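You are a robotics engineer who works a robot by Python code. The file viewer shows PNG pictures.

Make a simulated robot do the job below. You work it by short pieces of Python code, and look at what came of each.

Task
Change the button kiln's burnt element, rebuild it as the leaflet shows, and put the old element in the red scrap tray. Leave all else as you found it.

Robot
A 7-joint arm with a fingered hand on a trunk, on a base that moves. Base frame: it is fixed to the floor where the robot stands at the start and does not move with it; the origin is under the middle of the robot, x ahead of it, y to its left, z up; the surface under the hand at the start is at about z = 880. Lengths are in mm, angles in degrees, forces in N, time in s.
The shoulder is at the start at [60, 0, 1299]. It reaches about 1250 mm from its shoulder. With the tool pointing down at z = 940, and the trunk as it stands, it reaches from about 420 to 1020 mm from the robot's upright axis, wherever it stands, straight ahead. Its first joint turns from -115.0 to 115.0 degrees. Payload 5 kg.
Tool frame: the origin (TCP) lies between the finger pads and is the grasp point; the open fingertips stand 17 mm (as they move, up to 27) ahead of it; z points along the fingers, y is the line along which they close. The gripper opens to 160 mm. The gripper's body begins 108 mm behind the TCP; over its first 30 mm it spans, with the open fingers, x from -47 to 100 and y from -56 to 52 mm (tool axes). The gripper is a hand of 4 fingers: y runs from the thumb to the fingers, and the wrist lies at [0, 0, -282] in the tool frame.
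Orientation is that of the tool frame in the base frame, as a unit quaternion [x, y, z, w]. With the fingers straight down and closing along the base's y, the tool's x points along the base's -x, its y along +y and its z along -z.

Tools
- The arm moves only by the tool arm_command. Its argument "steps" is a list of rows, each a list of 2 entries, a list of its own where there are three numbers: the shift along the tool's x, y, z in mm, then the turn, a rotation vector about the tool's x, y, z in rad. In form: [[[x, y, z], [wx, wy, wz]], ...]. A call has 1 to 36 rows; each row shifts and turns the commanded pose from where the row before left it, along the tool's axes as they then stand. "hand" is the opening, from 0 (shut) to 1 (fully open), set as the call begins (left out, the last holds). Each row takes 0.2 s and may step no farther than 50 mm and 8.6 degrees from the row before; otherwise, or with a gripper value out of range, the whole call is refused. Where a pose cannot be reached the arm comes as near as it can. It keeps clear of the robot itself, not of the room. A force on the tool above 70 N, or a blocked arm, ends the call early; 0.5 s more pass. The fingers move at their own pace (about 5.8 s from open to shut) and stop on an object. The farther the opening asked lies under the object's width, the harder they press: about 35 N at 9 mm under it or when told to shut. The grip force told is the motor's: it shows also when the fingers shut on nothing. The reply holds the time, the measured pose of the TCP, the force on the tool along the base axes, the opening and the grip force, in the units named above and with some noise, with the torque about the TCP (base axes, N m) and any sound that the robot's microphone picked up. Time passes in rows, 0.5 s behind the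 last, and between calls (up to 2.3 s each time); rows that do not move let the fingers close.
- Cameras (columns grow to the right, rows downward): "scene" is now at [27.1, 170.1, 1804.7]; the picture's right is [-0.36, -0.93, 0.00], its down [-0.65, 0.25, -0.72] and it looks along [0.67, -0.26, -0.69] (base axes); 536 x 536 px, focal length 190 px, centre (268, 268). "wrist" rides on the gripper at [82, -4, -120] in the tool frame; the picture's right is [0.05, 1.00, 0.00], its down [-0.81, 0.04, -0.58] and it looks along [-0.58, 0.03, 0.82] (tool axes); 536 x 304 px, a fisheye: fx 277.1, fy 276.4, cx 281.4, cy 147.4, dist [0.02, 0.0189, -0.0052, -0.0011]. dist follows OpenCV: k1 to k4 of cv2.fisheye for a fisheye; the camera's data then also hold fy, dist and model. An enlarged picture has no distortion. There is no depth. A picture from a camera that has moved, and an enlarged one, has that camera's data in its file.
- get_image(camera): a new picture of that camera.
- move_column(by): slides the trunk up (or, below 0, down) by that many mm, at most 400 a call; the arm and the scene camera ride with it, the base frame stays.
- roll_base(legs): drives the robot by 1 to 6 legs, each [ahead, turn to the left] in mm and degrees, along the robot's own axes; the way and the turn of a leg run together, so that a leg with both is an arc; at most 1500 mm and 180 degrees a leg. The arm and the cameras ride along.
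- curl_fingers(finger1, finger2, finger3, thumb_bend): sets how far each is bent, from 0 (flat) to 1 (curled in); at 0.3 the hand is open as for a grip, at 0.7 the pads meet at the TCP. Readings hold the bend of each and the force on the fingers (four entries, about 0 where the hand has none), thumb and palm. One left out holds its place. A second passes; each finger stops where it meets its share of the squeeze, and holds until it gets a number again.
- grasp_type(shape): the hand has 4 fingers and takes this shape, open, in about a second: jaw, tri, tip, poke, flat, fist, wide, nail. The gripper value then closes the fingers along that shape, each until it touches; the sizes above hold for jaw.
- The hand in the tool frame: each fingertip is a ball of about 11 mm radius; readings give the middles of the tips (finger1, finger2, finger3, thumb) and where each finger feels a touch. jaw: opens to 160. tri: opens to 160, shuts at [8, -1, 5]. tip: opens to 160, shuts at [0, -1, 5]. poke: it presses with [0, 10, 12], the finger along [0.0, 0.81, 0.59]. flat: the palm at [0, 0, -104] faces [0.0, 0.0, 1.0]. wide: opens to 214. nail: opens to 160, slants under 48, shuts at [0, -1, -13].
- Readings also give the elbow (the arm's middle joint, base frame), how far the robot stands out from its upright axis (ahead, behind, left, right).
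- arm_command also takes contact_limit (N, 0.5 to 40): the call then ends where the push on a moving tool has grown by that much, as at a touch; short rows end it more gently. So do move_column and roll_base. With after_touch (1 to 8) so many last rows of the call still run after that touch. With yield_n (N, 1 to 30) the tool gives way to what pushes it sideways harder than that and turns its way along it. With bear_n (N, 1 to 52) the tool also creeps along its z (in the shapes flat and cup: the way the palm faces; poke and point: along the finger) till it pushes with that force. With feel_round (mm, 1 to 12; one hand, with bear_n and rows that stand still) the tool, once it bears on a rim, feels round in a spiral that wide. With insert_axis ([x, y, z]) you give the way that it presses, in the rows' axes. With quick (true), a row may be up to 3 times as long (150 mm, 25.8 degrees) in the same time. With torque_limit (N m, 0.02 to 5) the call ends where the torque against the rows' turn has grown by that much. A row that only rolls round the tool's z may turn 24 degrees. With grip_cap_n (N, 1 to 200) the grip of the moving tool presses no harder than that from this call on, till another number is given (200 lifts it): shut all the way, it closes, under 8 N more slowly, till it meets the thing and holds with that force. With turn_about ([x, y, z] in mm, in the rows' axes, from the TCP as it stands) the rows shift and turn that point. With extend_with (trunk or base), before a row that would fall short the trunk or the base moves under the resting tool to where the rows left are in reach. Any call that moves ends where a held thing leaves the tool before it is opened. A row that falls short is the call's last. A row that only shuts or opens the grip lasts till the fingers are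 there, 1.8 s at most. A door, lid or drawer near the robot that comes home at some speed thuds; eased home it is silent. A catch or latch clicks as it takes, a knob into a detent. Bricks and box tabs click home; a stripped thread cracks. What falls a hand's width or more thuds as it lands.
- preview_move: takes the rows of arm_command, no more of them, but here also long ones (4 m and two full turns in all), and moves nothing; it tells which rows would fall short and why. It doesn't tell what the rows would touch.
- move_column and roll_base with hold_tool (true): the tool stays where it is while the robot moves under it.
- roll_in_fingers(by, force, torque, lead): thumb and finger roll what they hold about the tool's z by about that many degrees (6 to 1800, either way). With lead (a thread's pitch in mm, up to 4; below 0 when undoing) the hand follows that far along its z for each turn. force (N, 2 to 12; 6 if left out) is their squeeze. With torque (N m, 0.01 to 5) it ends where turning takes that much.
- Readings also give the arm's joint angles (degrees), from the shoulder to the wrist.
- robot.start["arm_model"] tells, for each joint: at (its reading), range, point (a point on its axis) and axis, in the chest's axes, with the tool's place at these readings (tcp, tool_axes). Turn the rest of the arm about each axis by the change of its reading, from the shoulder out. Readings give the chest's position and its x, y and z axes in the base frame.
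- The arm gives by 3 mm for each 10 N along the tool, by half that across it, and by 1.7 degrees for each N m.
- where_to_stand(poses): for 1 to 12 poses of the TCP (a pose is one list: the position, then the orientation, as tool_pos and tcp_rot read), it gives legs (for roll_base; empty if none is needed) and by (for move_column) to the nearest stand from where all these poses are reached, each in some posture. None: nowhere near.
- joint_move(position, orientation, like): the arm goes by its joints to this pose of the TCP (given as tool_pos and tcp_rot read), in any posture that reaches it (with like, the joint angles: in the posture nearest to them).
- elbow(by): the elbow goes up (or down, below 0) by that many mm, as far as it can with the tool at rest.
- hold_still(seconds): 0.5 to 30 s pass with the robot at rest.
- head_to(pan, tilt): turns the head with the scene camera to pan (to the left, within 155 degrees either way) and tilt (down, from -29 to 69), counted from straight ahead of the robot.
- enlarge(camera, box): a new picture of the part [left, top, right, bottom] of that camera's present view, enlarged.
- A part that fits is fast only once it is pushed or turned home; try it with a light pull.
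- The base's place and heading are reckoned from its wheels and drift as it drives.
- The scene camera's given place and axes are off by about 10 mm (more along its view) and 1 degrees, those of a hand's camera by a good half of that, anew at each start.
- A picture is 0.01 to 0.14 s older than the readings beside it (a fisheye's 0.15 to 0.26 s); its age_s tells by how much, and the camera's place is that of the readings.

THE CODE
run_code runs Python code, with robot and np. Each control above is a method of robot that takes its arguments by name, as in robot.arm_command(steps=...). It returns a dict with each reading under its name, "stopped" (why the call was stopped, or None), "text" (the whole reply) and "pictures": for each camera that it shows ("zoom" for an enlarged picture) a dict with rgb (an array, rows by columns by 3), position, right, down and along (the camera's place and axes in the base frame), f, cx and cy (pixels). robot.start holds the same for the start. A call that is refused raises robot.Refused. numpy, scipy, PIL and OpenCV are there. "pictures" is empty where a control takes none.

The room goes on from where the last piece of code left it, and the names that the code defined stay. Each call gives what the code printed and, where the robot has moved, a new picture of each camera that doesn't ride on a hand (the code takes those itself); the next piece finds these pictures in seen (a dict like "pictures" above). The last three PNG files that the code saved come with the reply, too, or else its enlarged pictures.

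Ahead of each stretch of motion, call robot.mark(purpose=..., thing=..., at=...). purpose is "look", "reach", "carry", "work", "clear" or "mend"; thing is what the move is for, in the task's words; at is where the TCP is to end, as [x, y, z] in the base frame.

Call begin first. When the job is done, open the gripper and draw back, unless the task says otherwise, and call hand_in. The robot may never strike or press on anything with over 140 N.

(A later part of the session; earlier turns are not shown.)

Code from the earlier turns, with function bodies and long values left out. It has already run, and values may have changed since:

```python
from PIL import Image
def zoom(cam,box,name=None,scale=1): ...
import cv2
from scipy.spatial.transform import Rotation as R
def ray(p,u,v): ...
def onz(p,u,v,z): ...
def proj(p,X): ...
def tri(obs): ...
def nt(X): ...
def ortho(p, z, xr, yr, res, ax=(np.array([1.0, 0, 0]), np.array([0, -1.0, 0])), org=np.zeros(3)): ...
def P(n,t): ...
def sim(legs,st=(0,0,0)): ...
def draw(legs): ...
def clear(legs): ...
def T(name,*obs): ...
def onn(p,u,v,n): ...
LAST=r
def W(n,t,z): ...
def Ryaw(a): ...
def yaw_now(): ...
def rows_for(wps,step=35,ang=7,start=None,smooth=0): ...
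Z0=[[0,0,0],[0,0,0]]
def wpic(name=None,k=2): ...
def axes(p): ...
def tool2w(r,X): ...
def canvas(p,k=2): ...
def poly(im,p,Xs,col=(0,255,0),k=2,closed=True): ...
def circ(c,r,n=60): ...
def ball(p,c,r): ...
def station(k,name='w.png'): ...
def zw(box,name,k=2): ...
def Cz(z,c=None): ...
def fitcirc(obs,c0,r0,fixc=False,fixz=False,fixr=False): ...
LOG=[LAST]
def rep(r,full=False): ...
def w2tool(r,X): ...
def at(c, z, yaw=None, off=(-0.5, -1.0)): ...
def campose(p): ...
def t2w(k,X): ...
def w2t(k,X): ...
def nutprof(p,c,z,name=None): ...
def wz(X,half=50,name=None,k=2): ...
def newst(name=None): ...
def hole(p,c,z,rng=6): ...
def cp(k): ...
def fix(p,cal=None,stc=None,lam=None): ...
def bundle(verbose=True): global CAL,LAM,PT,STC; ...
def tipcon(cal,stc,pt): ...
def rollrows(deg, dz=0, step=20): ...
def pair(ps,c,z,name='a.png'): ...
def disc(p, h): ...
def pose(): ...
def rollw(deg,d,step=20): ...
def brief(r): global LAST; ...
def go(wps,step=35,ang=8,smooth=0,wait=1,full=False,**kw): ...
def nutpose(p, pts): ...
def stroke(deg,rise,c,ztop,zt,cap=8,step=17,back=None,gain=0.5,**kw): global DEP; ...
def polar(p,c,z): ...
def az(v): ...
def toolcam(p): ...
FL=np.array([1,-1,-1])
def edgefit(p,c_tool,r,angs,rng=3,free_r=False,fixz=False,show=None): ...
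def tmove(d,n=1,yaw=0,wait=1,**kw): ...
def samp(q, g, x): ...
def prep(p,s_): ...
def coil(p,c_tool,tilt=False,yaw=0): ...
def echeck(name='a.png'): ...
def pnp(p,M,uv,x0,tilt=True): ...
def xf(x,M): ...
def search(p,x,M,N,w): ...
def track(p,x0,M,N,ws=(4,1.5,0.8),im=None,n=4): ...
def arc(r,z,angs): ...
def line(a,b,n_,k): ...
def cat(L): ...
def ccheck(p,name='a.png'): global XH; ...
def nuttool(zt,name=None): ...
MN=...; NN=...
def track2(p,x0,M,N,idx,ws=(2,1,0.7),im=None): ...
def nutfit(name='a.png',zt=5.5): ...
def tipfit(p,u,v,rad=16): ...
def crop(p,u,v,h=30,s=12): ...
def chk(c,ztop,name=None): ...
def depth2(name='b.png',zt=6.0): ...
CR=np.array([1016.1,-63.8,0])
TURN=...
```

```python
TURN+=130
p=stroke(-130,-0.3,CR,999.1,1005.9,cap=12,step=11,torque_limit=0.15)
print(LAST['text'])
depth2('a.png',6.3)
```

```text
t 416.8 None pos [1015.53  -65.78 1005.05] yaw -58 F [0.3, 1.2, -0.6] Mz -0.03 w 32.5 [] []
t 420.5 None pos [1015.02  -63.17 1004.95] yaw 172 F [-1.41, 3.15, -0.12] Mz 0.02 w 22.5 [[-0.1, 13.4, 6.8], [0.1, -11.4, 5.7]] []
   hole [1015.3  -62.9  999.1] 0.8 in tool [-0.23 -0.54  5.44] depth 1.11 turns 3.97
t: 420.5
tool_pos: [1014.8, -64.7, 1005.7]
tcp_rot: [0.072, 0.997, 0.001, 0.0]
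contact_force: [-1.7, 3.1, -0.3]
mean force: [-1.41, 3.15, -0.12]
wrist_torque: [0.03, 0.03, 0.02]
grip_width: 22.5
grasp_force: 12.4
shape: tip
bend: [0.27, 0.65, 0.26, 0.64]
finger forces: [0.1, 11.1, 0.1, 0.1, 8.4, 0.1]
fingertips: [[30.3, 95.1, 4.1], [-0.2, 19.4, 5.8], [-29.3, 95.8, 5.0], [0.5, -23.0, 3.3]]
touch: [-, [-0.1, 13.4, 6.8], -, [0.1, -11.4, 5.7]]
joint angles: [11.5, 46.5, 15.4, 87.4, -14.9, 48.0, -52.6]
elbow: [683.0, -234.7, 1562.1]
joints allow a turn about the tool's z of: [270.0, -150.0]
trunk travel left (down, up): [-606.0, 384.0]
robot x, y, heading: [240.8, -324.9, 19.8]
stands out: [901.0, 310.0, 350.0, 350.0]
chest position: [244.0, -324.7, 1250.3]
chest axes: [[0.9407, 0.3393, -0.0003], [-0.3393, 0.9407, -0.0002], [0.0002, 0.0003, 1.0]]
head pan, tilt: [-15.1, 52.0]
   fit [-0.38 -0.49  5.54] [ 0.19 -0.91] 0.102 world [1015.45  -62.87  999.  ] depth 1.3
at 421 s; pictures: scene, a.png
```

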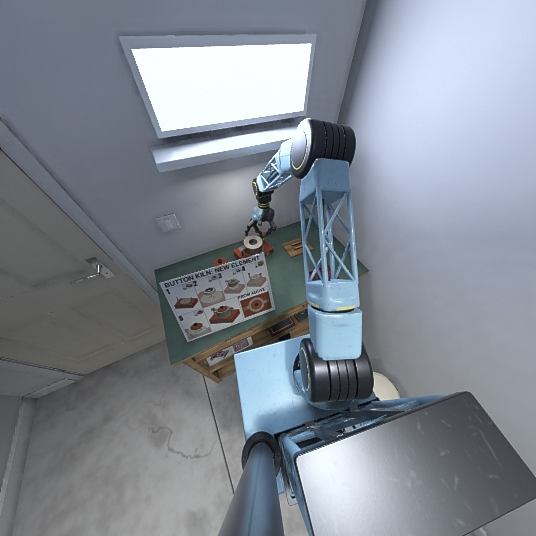

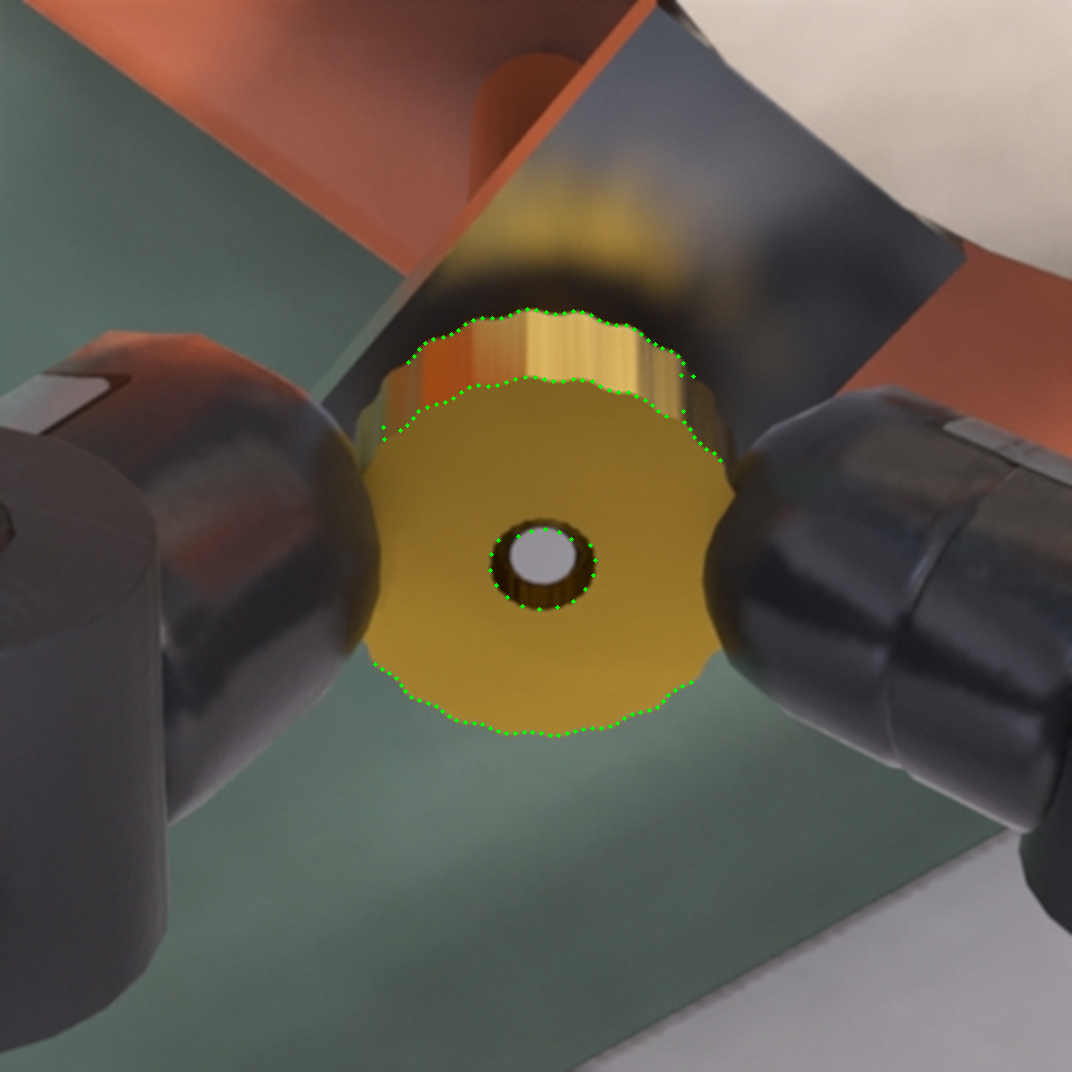

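```python
TURN+=130
p=stroke(-130,-0.2,CR,998.8,1005.9,cap=13,step=6,torque_limit=0.15)
print(LAST['text'])
depth2('a.png',6.3)
```

```text
t 423.3 None pos [1017.31  -65.92 1006.18] yaw -58 F [-0.1, 0.0, 0.0] Mz -0.03 w 33.4 [] []
t 429.2 None pos [1017.49  -63.25 1006.28] yaw 172 F [-1.06, 0.8, 0.44] Mz 0.11 w 20.2 [[-1.4, 13.5, 7.0], [1.6, -13.5, 7.5]] []
   hole [1016.4  -63.   998.8] 0.72 in tool [ 1.52 -0.81  7.35] depth 0.84 turns 4.33
t: 429.2
tool_pos: [1016.6, -64.9, 1006.5]
tcp_rot: [0.069, 0.998, -0.003, 0.002]
contact_force: [-1.1, 1.6, -0.4]
mean force: [-1.06, 0.8, 0.44]
wrist_torque: [-0.01, 0.01, 0.11]
grip_width: 20.2
grasp_force: 13.0
shape: tip
bend: [0.26, 0.65, 0.23, 0.65]
finger forces: [0.0, 12.2, 0.0, 0.0, 10.4, 0.0]
fingertips: [[30.5, 95.4, 4.2], [-0.1, 20.3, 5.8], [-30.3, 99.9, 2.9], [0.2, -22.4, 3.7]]
touch: [-, [-1.4, 13.5, 7.0], -, [1.6, -13.5, 7.5]]
joint angles: [11.2, 46.4, 15.1, 87.2, -15.2, 48.2, -52.7]
elbow: [686.6, -233.8, 1561.3]
joints allow a turn about the tool's z of: [270.0, -150.0]
trunk travel left (down, up): [-606.0, 384.0]
robot x, y, heading: [240.8, -324.9, 19.8]
stands out: [904.0, 310.0, 350.0, 350.0]
chest position: [243.8, -324.8, 1250.4]
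chest axes: [[0.9406, 0.3394, -0.0001], [-0.3394, 0.9406, -0.0002], [0.0, 0.0002, 1.0]]
head pan, tilt: [-15.1, 52.0]
   fit [ 1.09 -0.66  7.89] [-0.08 -1.23] 0.121 world [1016.86  -62.92  998.27] depth 1.01
at 429 s; pictures: scene, a.png
```

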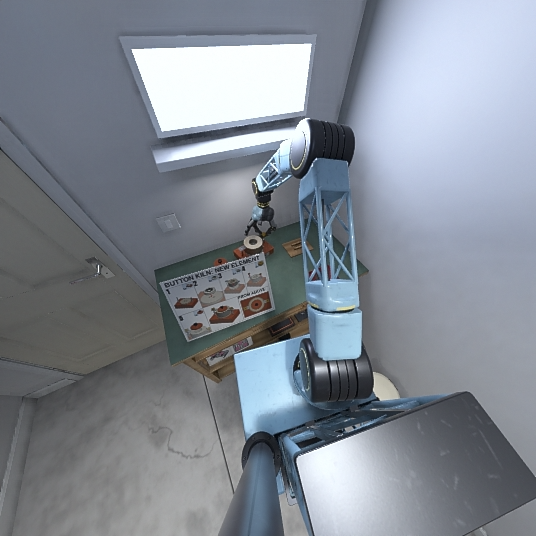

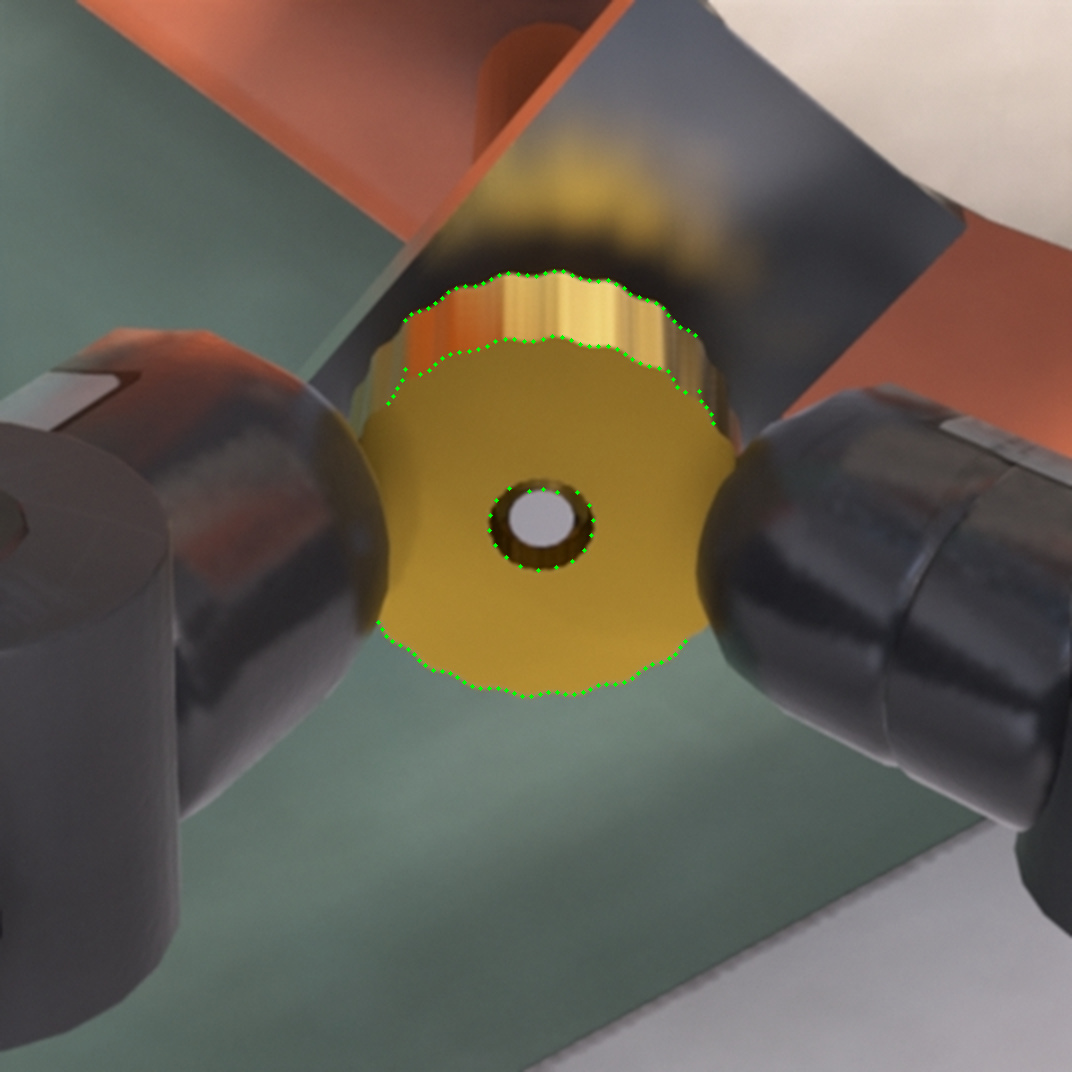

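```python
for r in LOG:
    if r['t']<200 and (abs(r['wrist_torque'][2])>0.055 or r['stopped']):
        q=R.from_quat(r['tcp_rot']).apply([1,0,0])
        print(r['t'],r['tool_pos'],'yaw %.0f'%np.degrees(np.arctan2(q[1],q[0])),r['wrist_torque'],r['grip_width'],r['grasp_force'],(r['stopped'] or '')[:90])
for r in LOG:
    if 'rolled' in r['text']: print([l for l in r['text'].split('\n') if 'roll' in l or 'torque' in l])
```

```text
37.2 [854.3, 169.7, 915.2] yaw -49 [0.02, 0.01, -0.01] 19.1 12.1 stopped in row 8: the force on the tool changed by as much as was asked; the commanded pos
72.7 [913.9, 61.2, 1005.3] yaw -149 [0.01, -0.01, 0.02] 5.5 7.5 the grip shut on nothing
84.4 [898.9, 45.6, 1006.1] yaw -69 [0.01, -0.03, -0.06] 23.3 13.5 
162.9 [1121.4, -308.6, 907.6] yaw 167 [0.03, -0.02, -0.01] 21.9 7.2 stopped in row 5: the force on the tool changed by as much as was asked; the commanded pos
['wrist_torque: [0.01, -0.01, 0.02]', 'fingers rolled: -64.0']
at 429 s; pictures: none, as the robot has not moved
```

```python
def knurl(p,h):
    im=ortho(fix(p),h[2],(-16,16),(-16,16),0.04,org=np.array(h)).astype(float);return im.astype(np.uint8)
pA,hA=chk(CR,998.5)
p=stroke(-46,-0.1,CR,998.5,1004.6,cap=14,step=3.5,torque_limit=0.2)
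print(LAST['text'])
pB,hB=chk(CR,998.5,'a.png')
Image.fromarray(np.hstack([knurl(pA,hA),knurl(pB,hB)])).save('b.png')
```

```text
hole [1016.6  -63.   998.5] 0.73 in tool [ 1.33 -0.78  7.65] depth 0.85
t 431.1 None pos [1015.79  -63.99 1006.25] yaw -142 F [0.5, -0.3, 0.2] Mz 0.0 w 34.1 [] []
t 436.0 stopped in row 14: the torque grew by the amount asked; the commanded pose is now the measured one pos [1017.06  -64.   1006.23] yaw 179 F [-0.1, 0.5, -0.2] Mz 0.18 w 20.5 [[-0.7, 12.9, 6.2], [-0.1, -12.0, 6.3]] []
   hole [1017.6  -64.2  998.5] 0.8 in tool [-0.22 -0.4   7.76] depth 0.69 turns 4.33
t: 436.0
tool_pos: [1016.5, -64.5, 1006.2]
tcp_rot: [0.01, 1.0, -0.005, 0.001]
contact_force: [-0.1, 0.5, -0.2]
wrist_torque: [-0.02, 0.03, 0.18]
grip_width: 20.5
grasp_force: 13.7
shape: tip
bend: [0.26, 0.65, 0.26, 0.65]
finger forces: [0.1, 13.8, 0.0, 0.0, 13.4, 0.1]
fingertips: [[30.3, 96.2, 4.8], [0.2, 20.8, 6.2], [-30.3, 94.9, 5.0], [-0.6, -22.4, 4.0]]
touch: [-, [-0.7, 12.9, 6.2], -, [-0.1, -12.0, 6.3]]
joint angles: [12.0, 46.7, 16.4, 87.2, -16.7, 48.5, -58.4]
elbow: [687.6, -238.5, 1562.3]
joints allow a turn about the tool's z of: [280.0, -140.0]
trunk travel left (down, up): [-605.0, 385.0]
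robot x, y, heading: [240.8, -325.0, 19.8]
stands out: [891.0, 310.0, 350.0, 350.0]
chest position: [243.9, -325.1, 1250.4]
chest axes: [[0.9407, 0.3392, 0.0], [-0.3392, 0.9407, 0.0], [0.0, 0.0, 1.0]]
head pan, tilt: [-15.1, 52.0]
stopped in row 14: the torque grew by the amount asked; the commanded pose is now the measured one
   hole [1017.6  -64.2  998.5] 0.8 in tool [-0.22 -0.4   7.76] depth 0.69
at 436 s; pictures: scene, a.png, b.png
```

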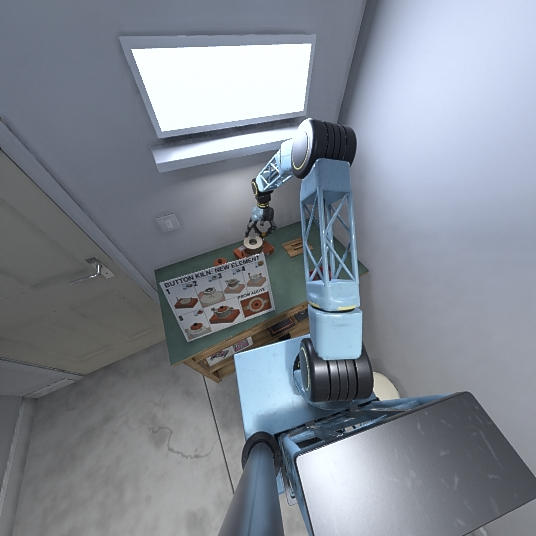

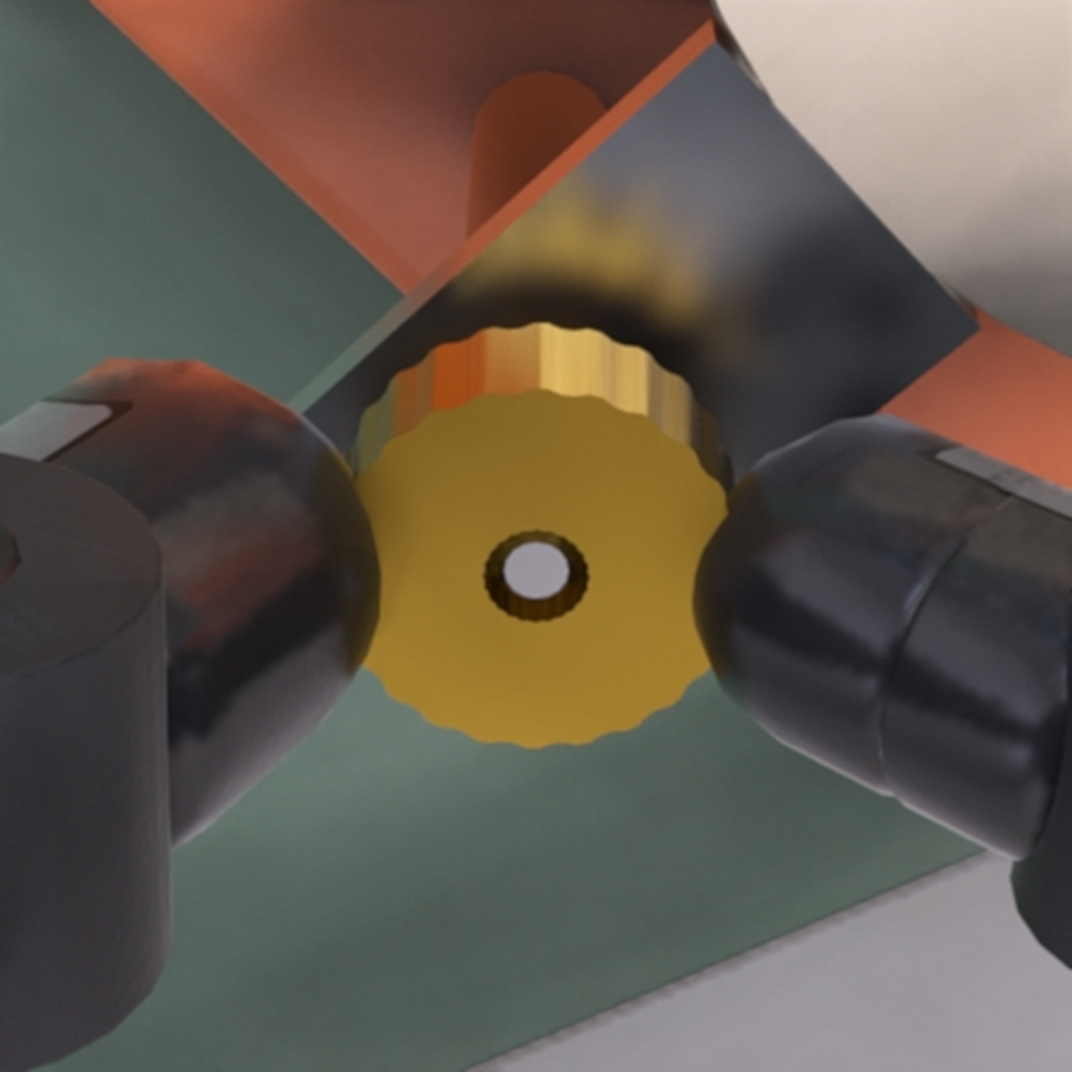

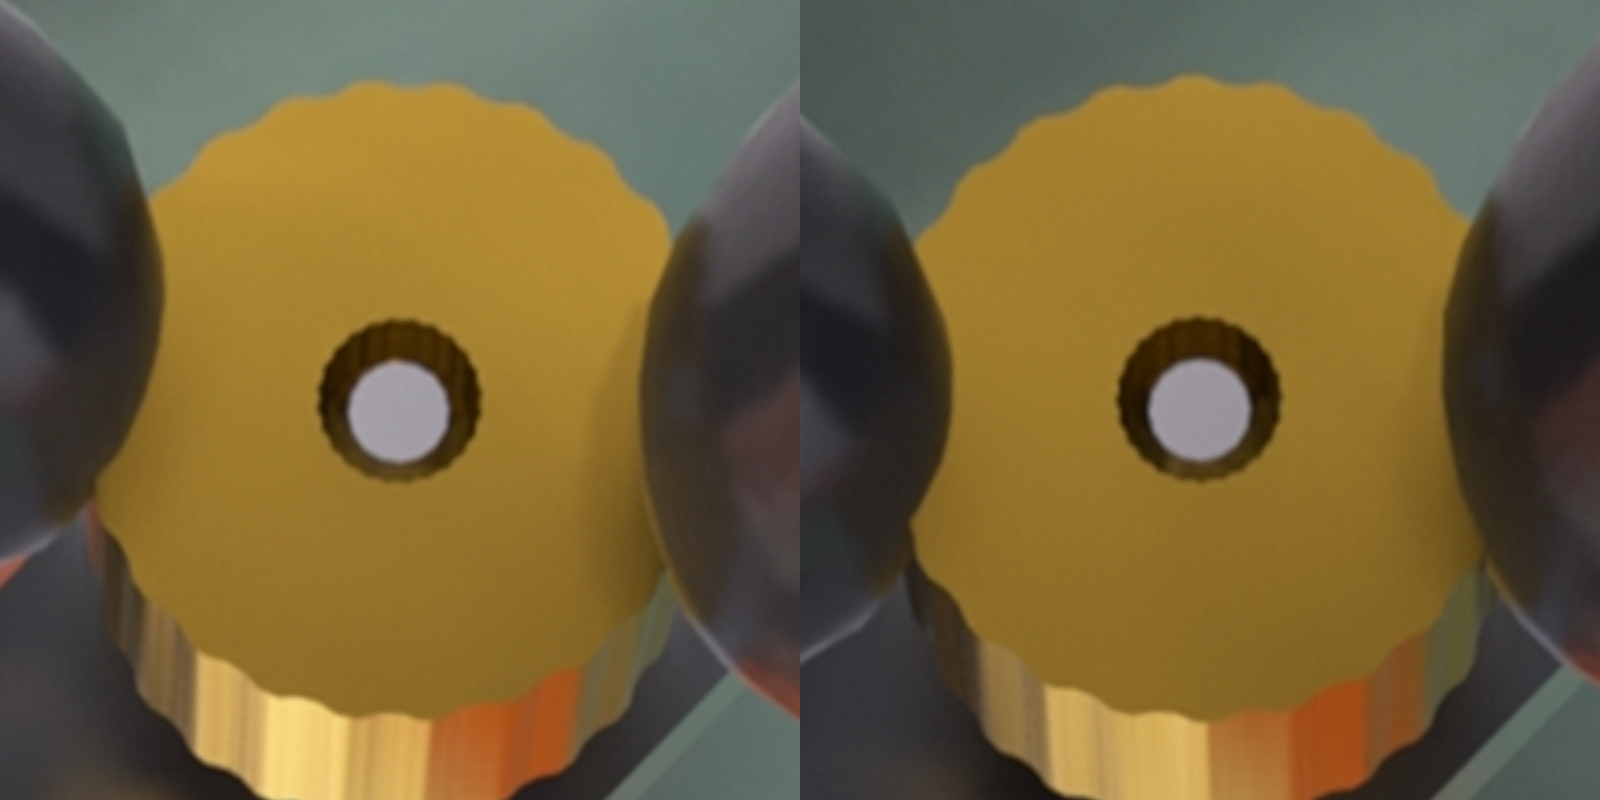

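```python
N1=np.array([1112.9,-308.4,902.])
P=pose()[0]
robot.mark(purpose='clear',thing='right thumb nut',at=(P+[0,0,26]).tolist())
r=rep(robot.arm_command(steps=[Z0,[[0,0,-10],[0,0,0]],[[0,0,-16],[0,0,0]]],hand=0.25))
tg=at(N1,935,-115)
robot.mark(purpose='reach',thing='left thumb nut',at=at(N1,908,-115).tolist())
r=go([((1045,-140,1035),-160),((1095,-270,1000),-128),(tg,-115)],step=32,smooth=2,wait=2)
k=newst('b.png');p=wz(N1,55,'a.png');h,sc=hole(p,N1,902);print(h,sc,w2t(k,h),pose()[0])
```

```text
t 438.1 stop None | pos [1016.6  -63.4 1032. ] nt [830.7  589.64] yaw 178.5 F [-1.1, -0.4, 0.3] M [-0.03, 0.06, -0.01] w 39.3 g 0.1 ff [0.0, 0.1, 0.1, 0.1, 0.0, 0.0]
    {} J7 -58.5
t 441.1 stop None | pos [1110.  -310.1  935. ] nt [780.08 848.56] yaw -115.0 F [0.2, -0.3, 0.2] M [-0.04, 0.02, -0.01] w 39.3 g 0.1 ff [0.0, 0.0, 0.0, 0.1, 0.0, 0.1]
    {'mean force': [0.08, -0.33, -0.39]} J7 -135.6
[1112.  -308.5  902. ] 0.91 [-1.43 -0.81 32.53] [1110.44 -309.74  934.69]
at 441 s; pictures: scene, b.png, a.png
```

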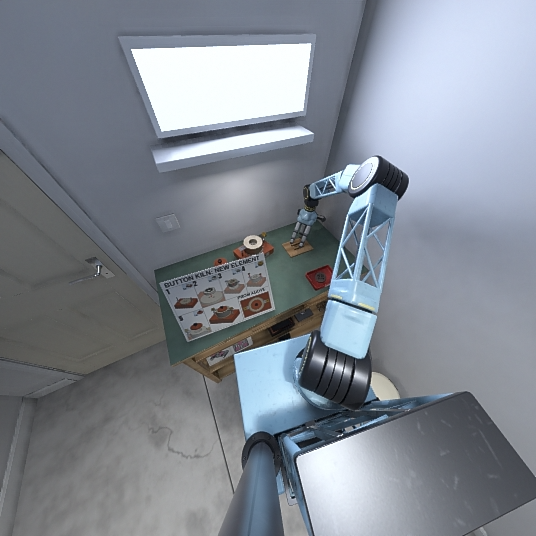

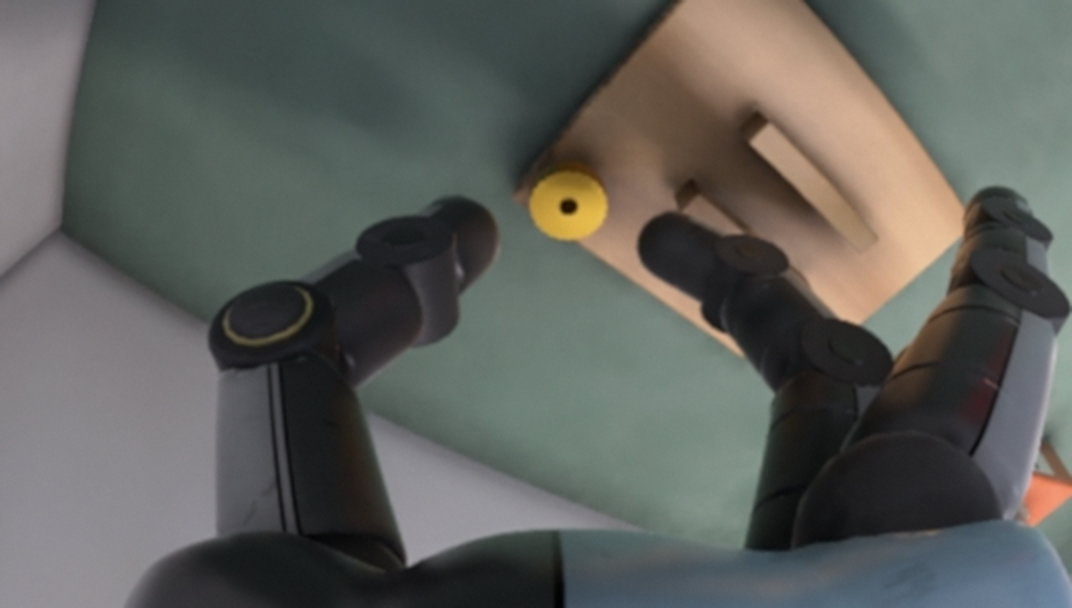

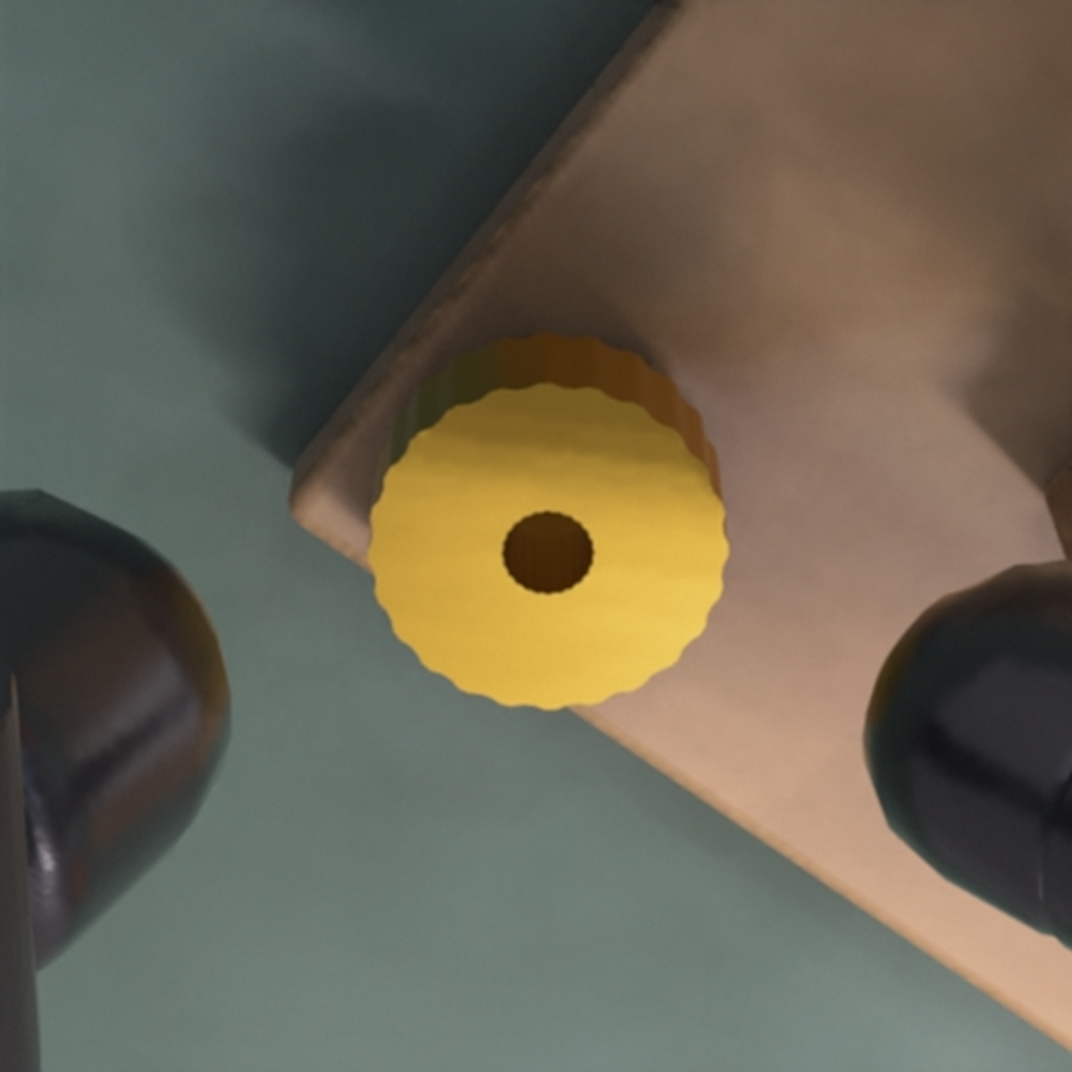

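```python
p=zw([265,45,405,185],'a.png')
for z in (888,900):
    im=ortho(fix(p),z,(-80,80),(-80,80),0.2,org=np.array(h)).copy()
    for y_ in (-29,27):
        X=t2w(k,[-0.9,y_,32]);cv2.circle(im,(int((h[1]+80-X[1])/0.2),int((h[0]+80-X[0])/0.2)),55,(255,0,0),1)
    Image.fromarray(im).save('b.png' if z==888 else 'c.png')
```

```text
at 441 s; pictures: a.png, b.png, c.png
```

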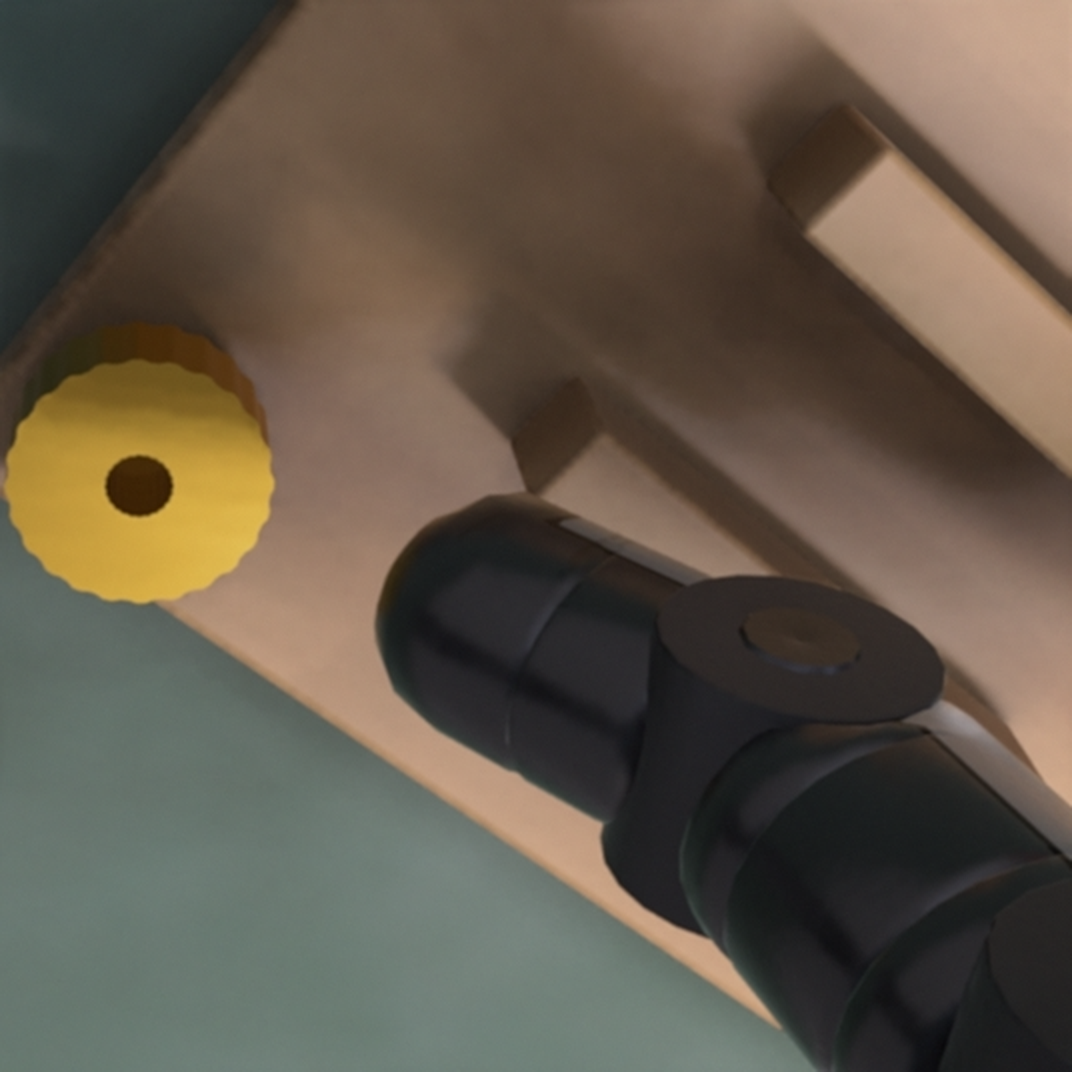

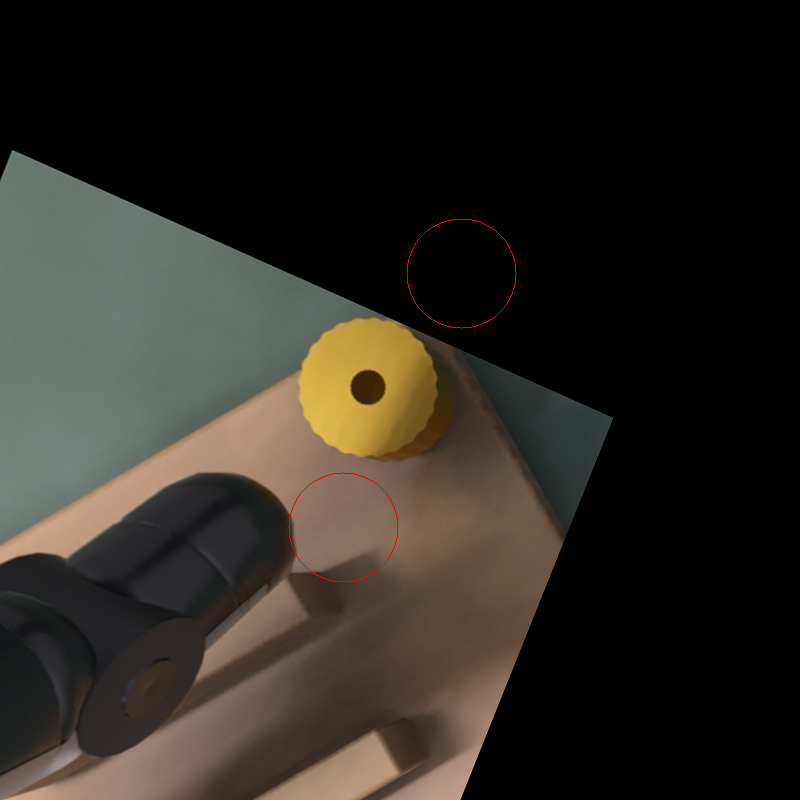

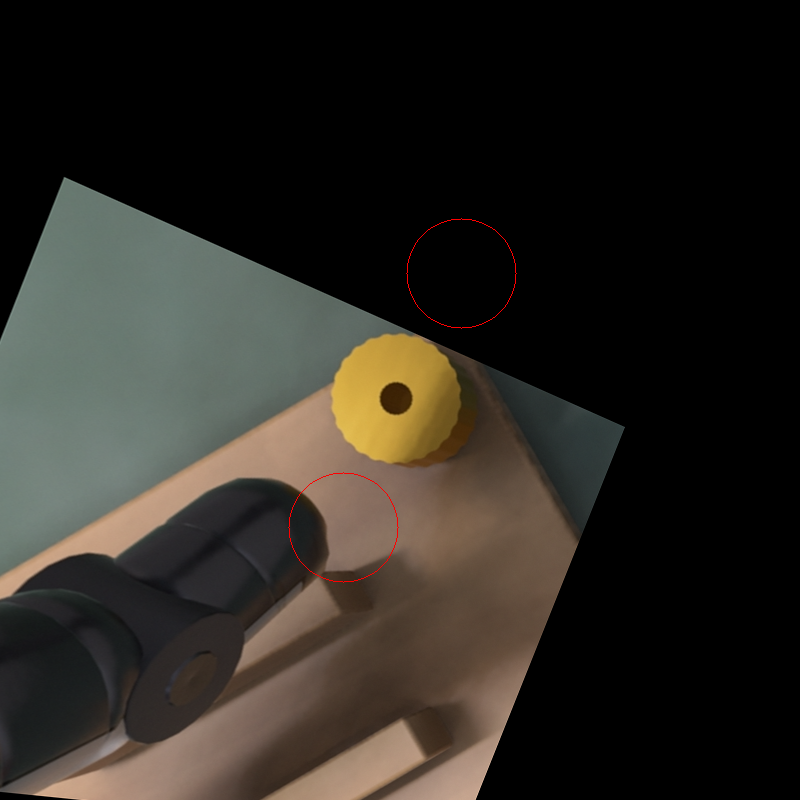

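```python
print([l for l in LAST['text'].split('\n') if 'allow' in l or 'fingertips' in l or 'joint an' in l or 'elbow' in l])
print(robot.start['arm_model'] if False else '')
N1=h.copy()
rows=rows_for([(at(N1,925,-72),-72),(at(N1,908,-72),None)],8,8)
print(robot.preview_move(steps=rows)['text'])
p=zw([265,0,500,200],'a.png')
im=ortho(fix(p),900,(-150,50),(-100,100),0.2,org=np.array(N1)).copy()
for x_,y_ in ((0,-29),(0,27),(0,45),(30,94),(-30,94),(30,120),(-30,120)):
    X=N1+Ryaw(-72).apply([x_,y_,0]);cv2.circle(im,(int((N1[1]+100-X[1])/0.2),int((N1[0]+50-X[0])/0.2)),55,(255,0,0),1)
Image.fromarray(im).save('b.png')
```

```text
['fingertips: [[30.3, 124.3, -15.3], [-0.2, 31.0, 7.2], [-29.9, 124.3, -14.7], [0.0, -33.1, 3.8]]', 'joint angles: [37.2, 60.0, 29.4, 75.9, -32.3, 52.4, -135.6]', 'elbow: [736.3, -417.0, 1469.5]', "joints allow a turn about the tool's z of: [360.0, -50.0]"]

every row is in reach
fingertips at the last pose, as now bent (base frame): [[1004.0, -376.0, 923.0], [1083.0, -319.0, 901.0], [985.0, -319.0, 923.0], [1144.0, -299.0, 903.0]]
at 441 s; pictures: scene, a.png, b.png
```

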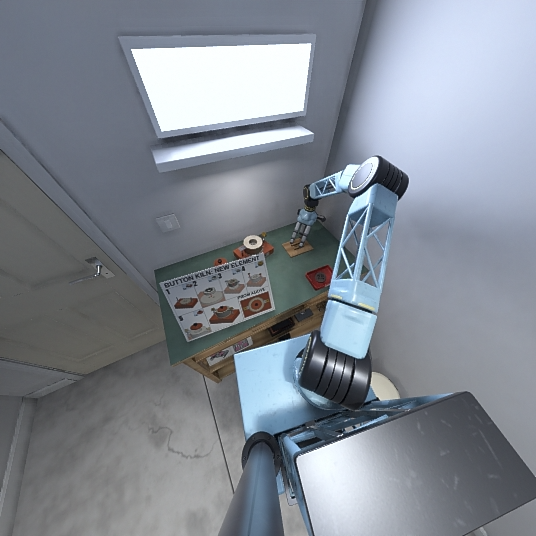

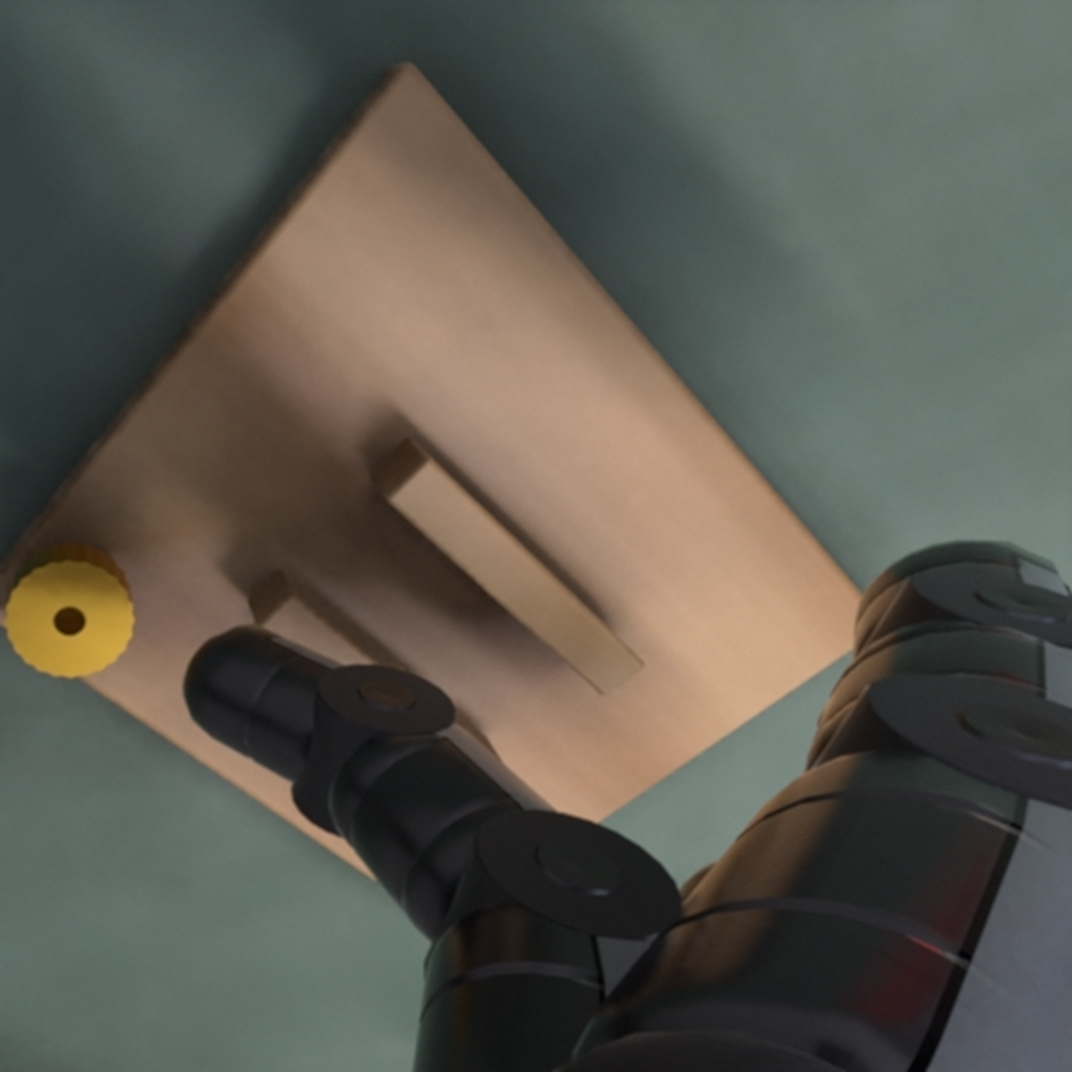

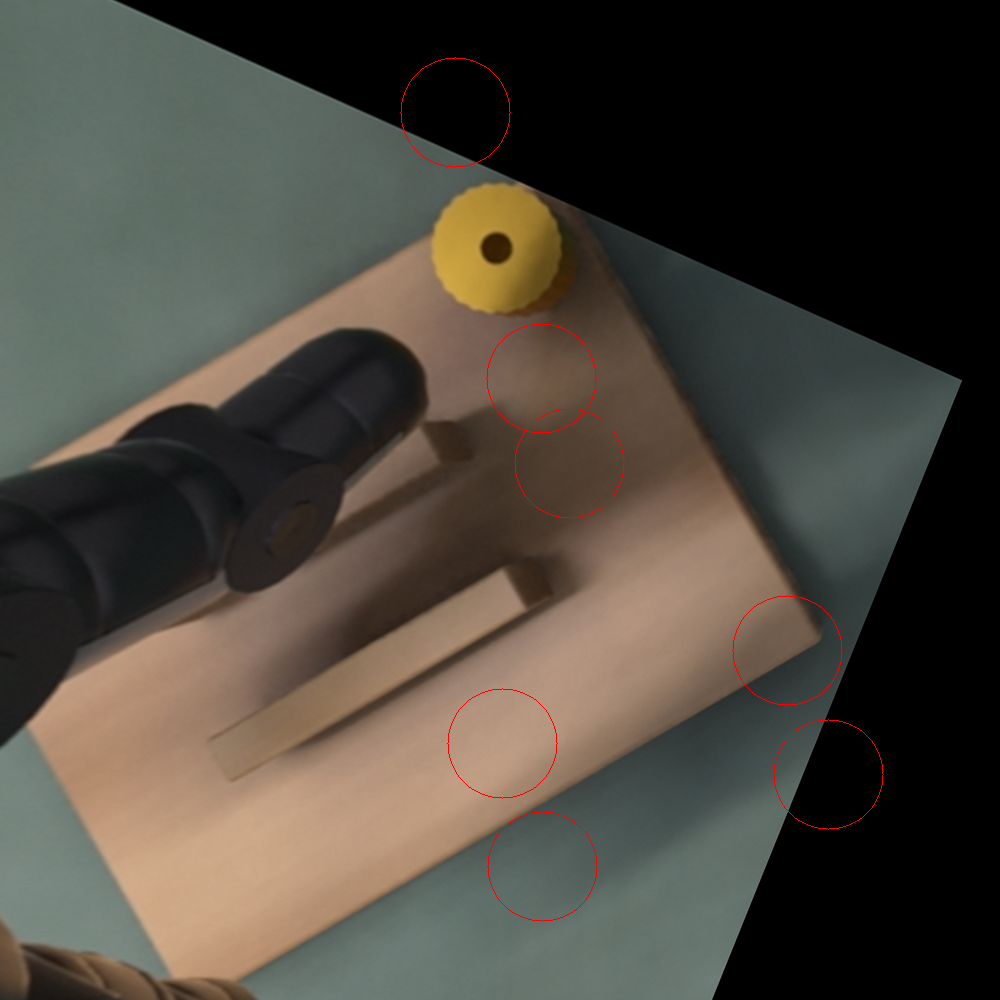

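```python
r=go([(at(N1,923,-76),-76),(at(N1,914,-76),None,5)],step=8,wait=2,hand=0.22)
k=newst();p=wz(N1,55,'a.png');h,sc=hole(p,N1,902);print(h,sc,w2t(k,h),pose()[0],LAST['elbow'])
H=depth2('b.png',12)
```

```text
t 442.9 stop None | pos [1112.9 -309.4  914.3] nt [782.91 849.49] yaw -76.1 F [0.6, -0.2, -0.2] M [-0.02, -0.01, -0.03] w 33.9 g 0.1 ff [0.0, 0.0, 0.0, 0.0, 0.0, 0.0]
    {'mean force': [-0.14, -0.13, 0.25]} J7 -169.9
[1113.8 -308.   902. ] 0.86 [-1.67 -0.39 11.23] [1113.53 -309.6   913.61] [743.3, -442.0, 1437.9]
   fit [-2.33 -0.38 12.32] [ 0.46 -0.44] 0.105 world [1113.62 -307.36  900.92] depth -1.82
at 443 s; pictures: scene, a.png, b.png
```

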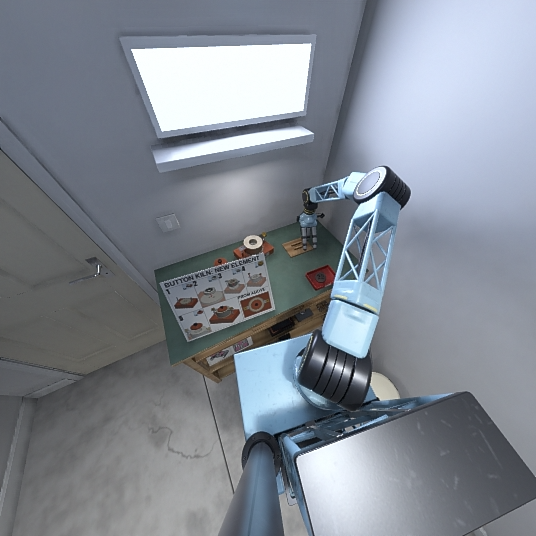

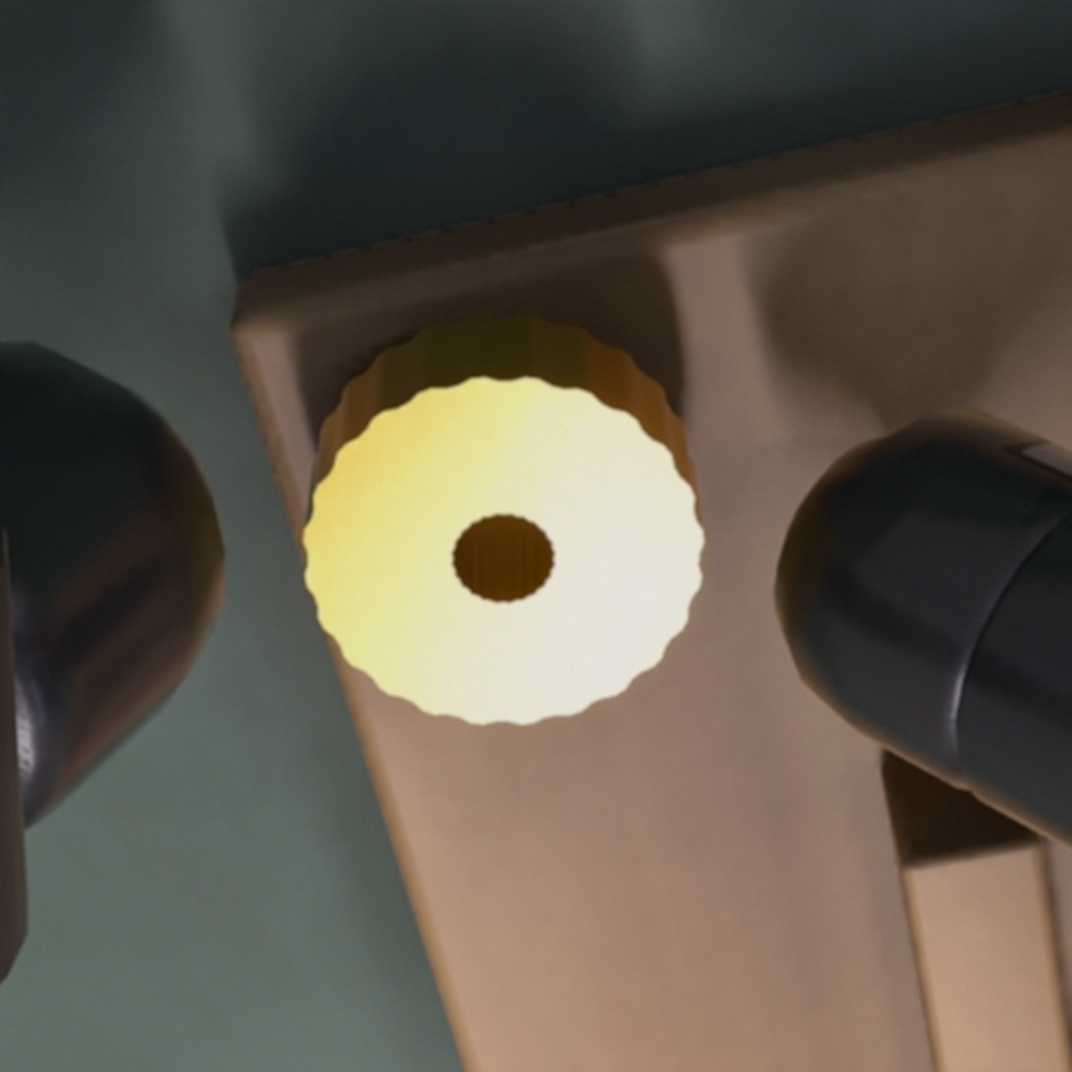

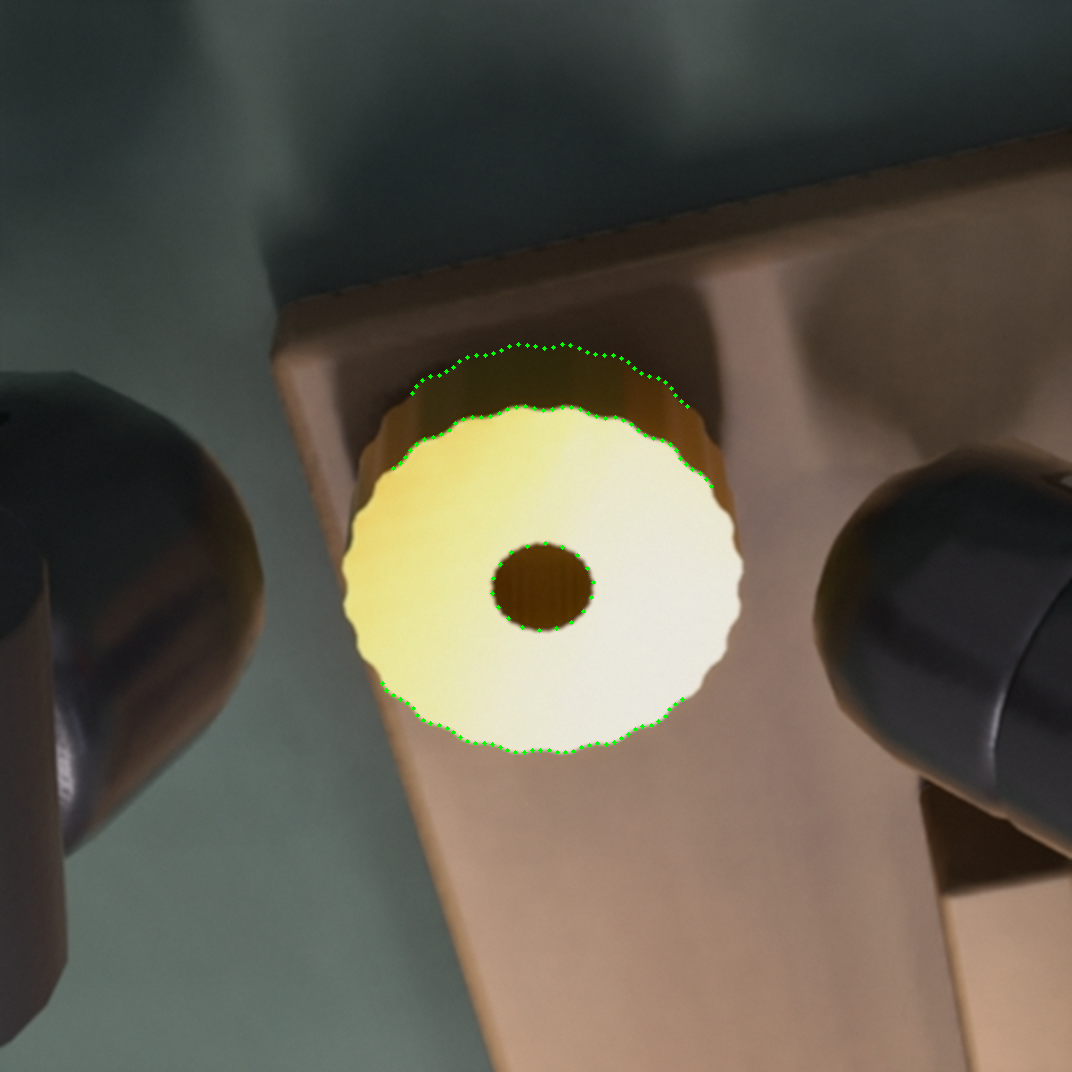

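```python
r=rep(robot.arm_command(steps=[[[-1.2,0.1,2],[0,0,0]],[[-0.7,0.1,2],[0,0,0]],[[0,0,1.5],[0,0,0]],[[0,0,1.0],[0,0,0]],Z0],contact_limit=2.5))
H=depth2('b.png',6)
```

```text
t 444.1 stop None | pos [1111.6 -306.4  907.4] nt [783.39 846.25] yaw -76.1 F [0.5, -0.4, 0.9] M [-0.02, 0.04, 0.02] w 34.1 g 0.0 ff [0.0, 1.3, 0.0, 0.0, 0.0, 0.0]
    {'touch': [None, [0.2, 27.1, 19.1], None, None]} J7 -169.5
   fit [ 0.48 -1.22  5.82] [ 0.5  -0.39] 0.105 world [1113.38 -307.26  901.  ] depth -1.8
at 444 s; pictures: scene, b.png
```

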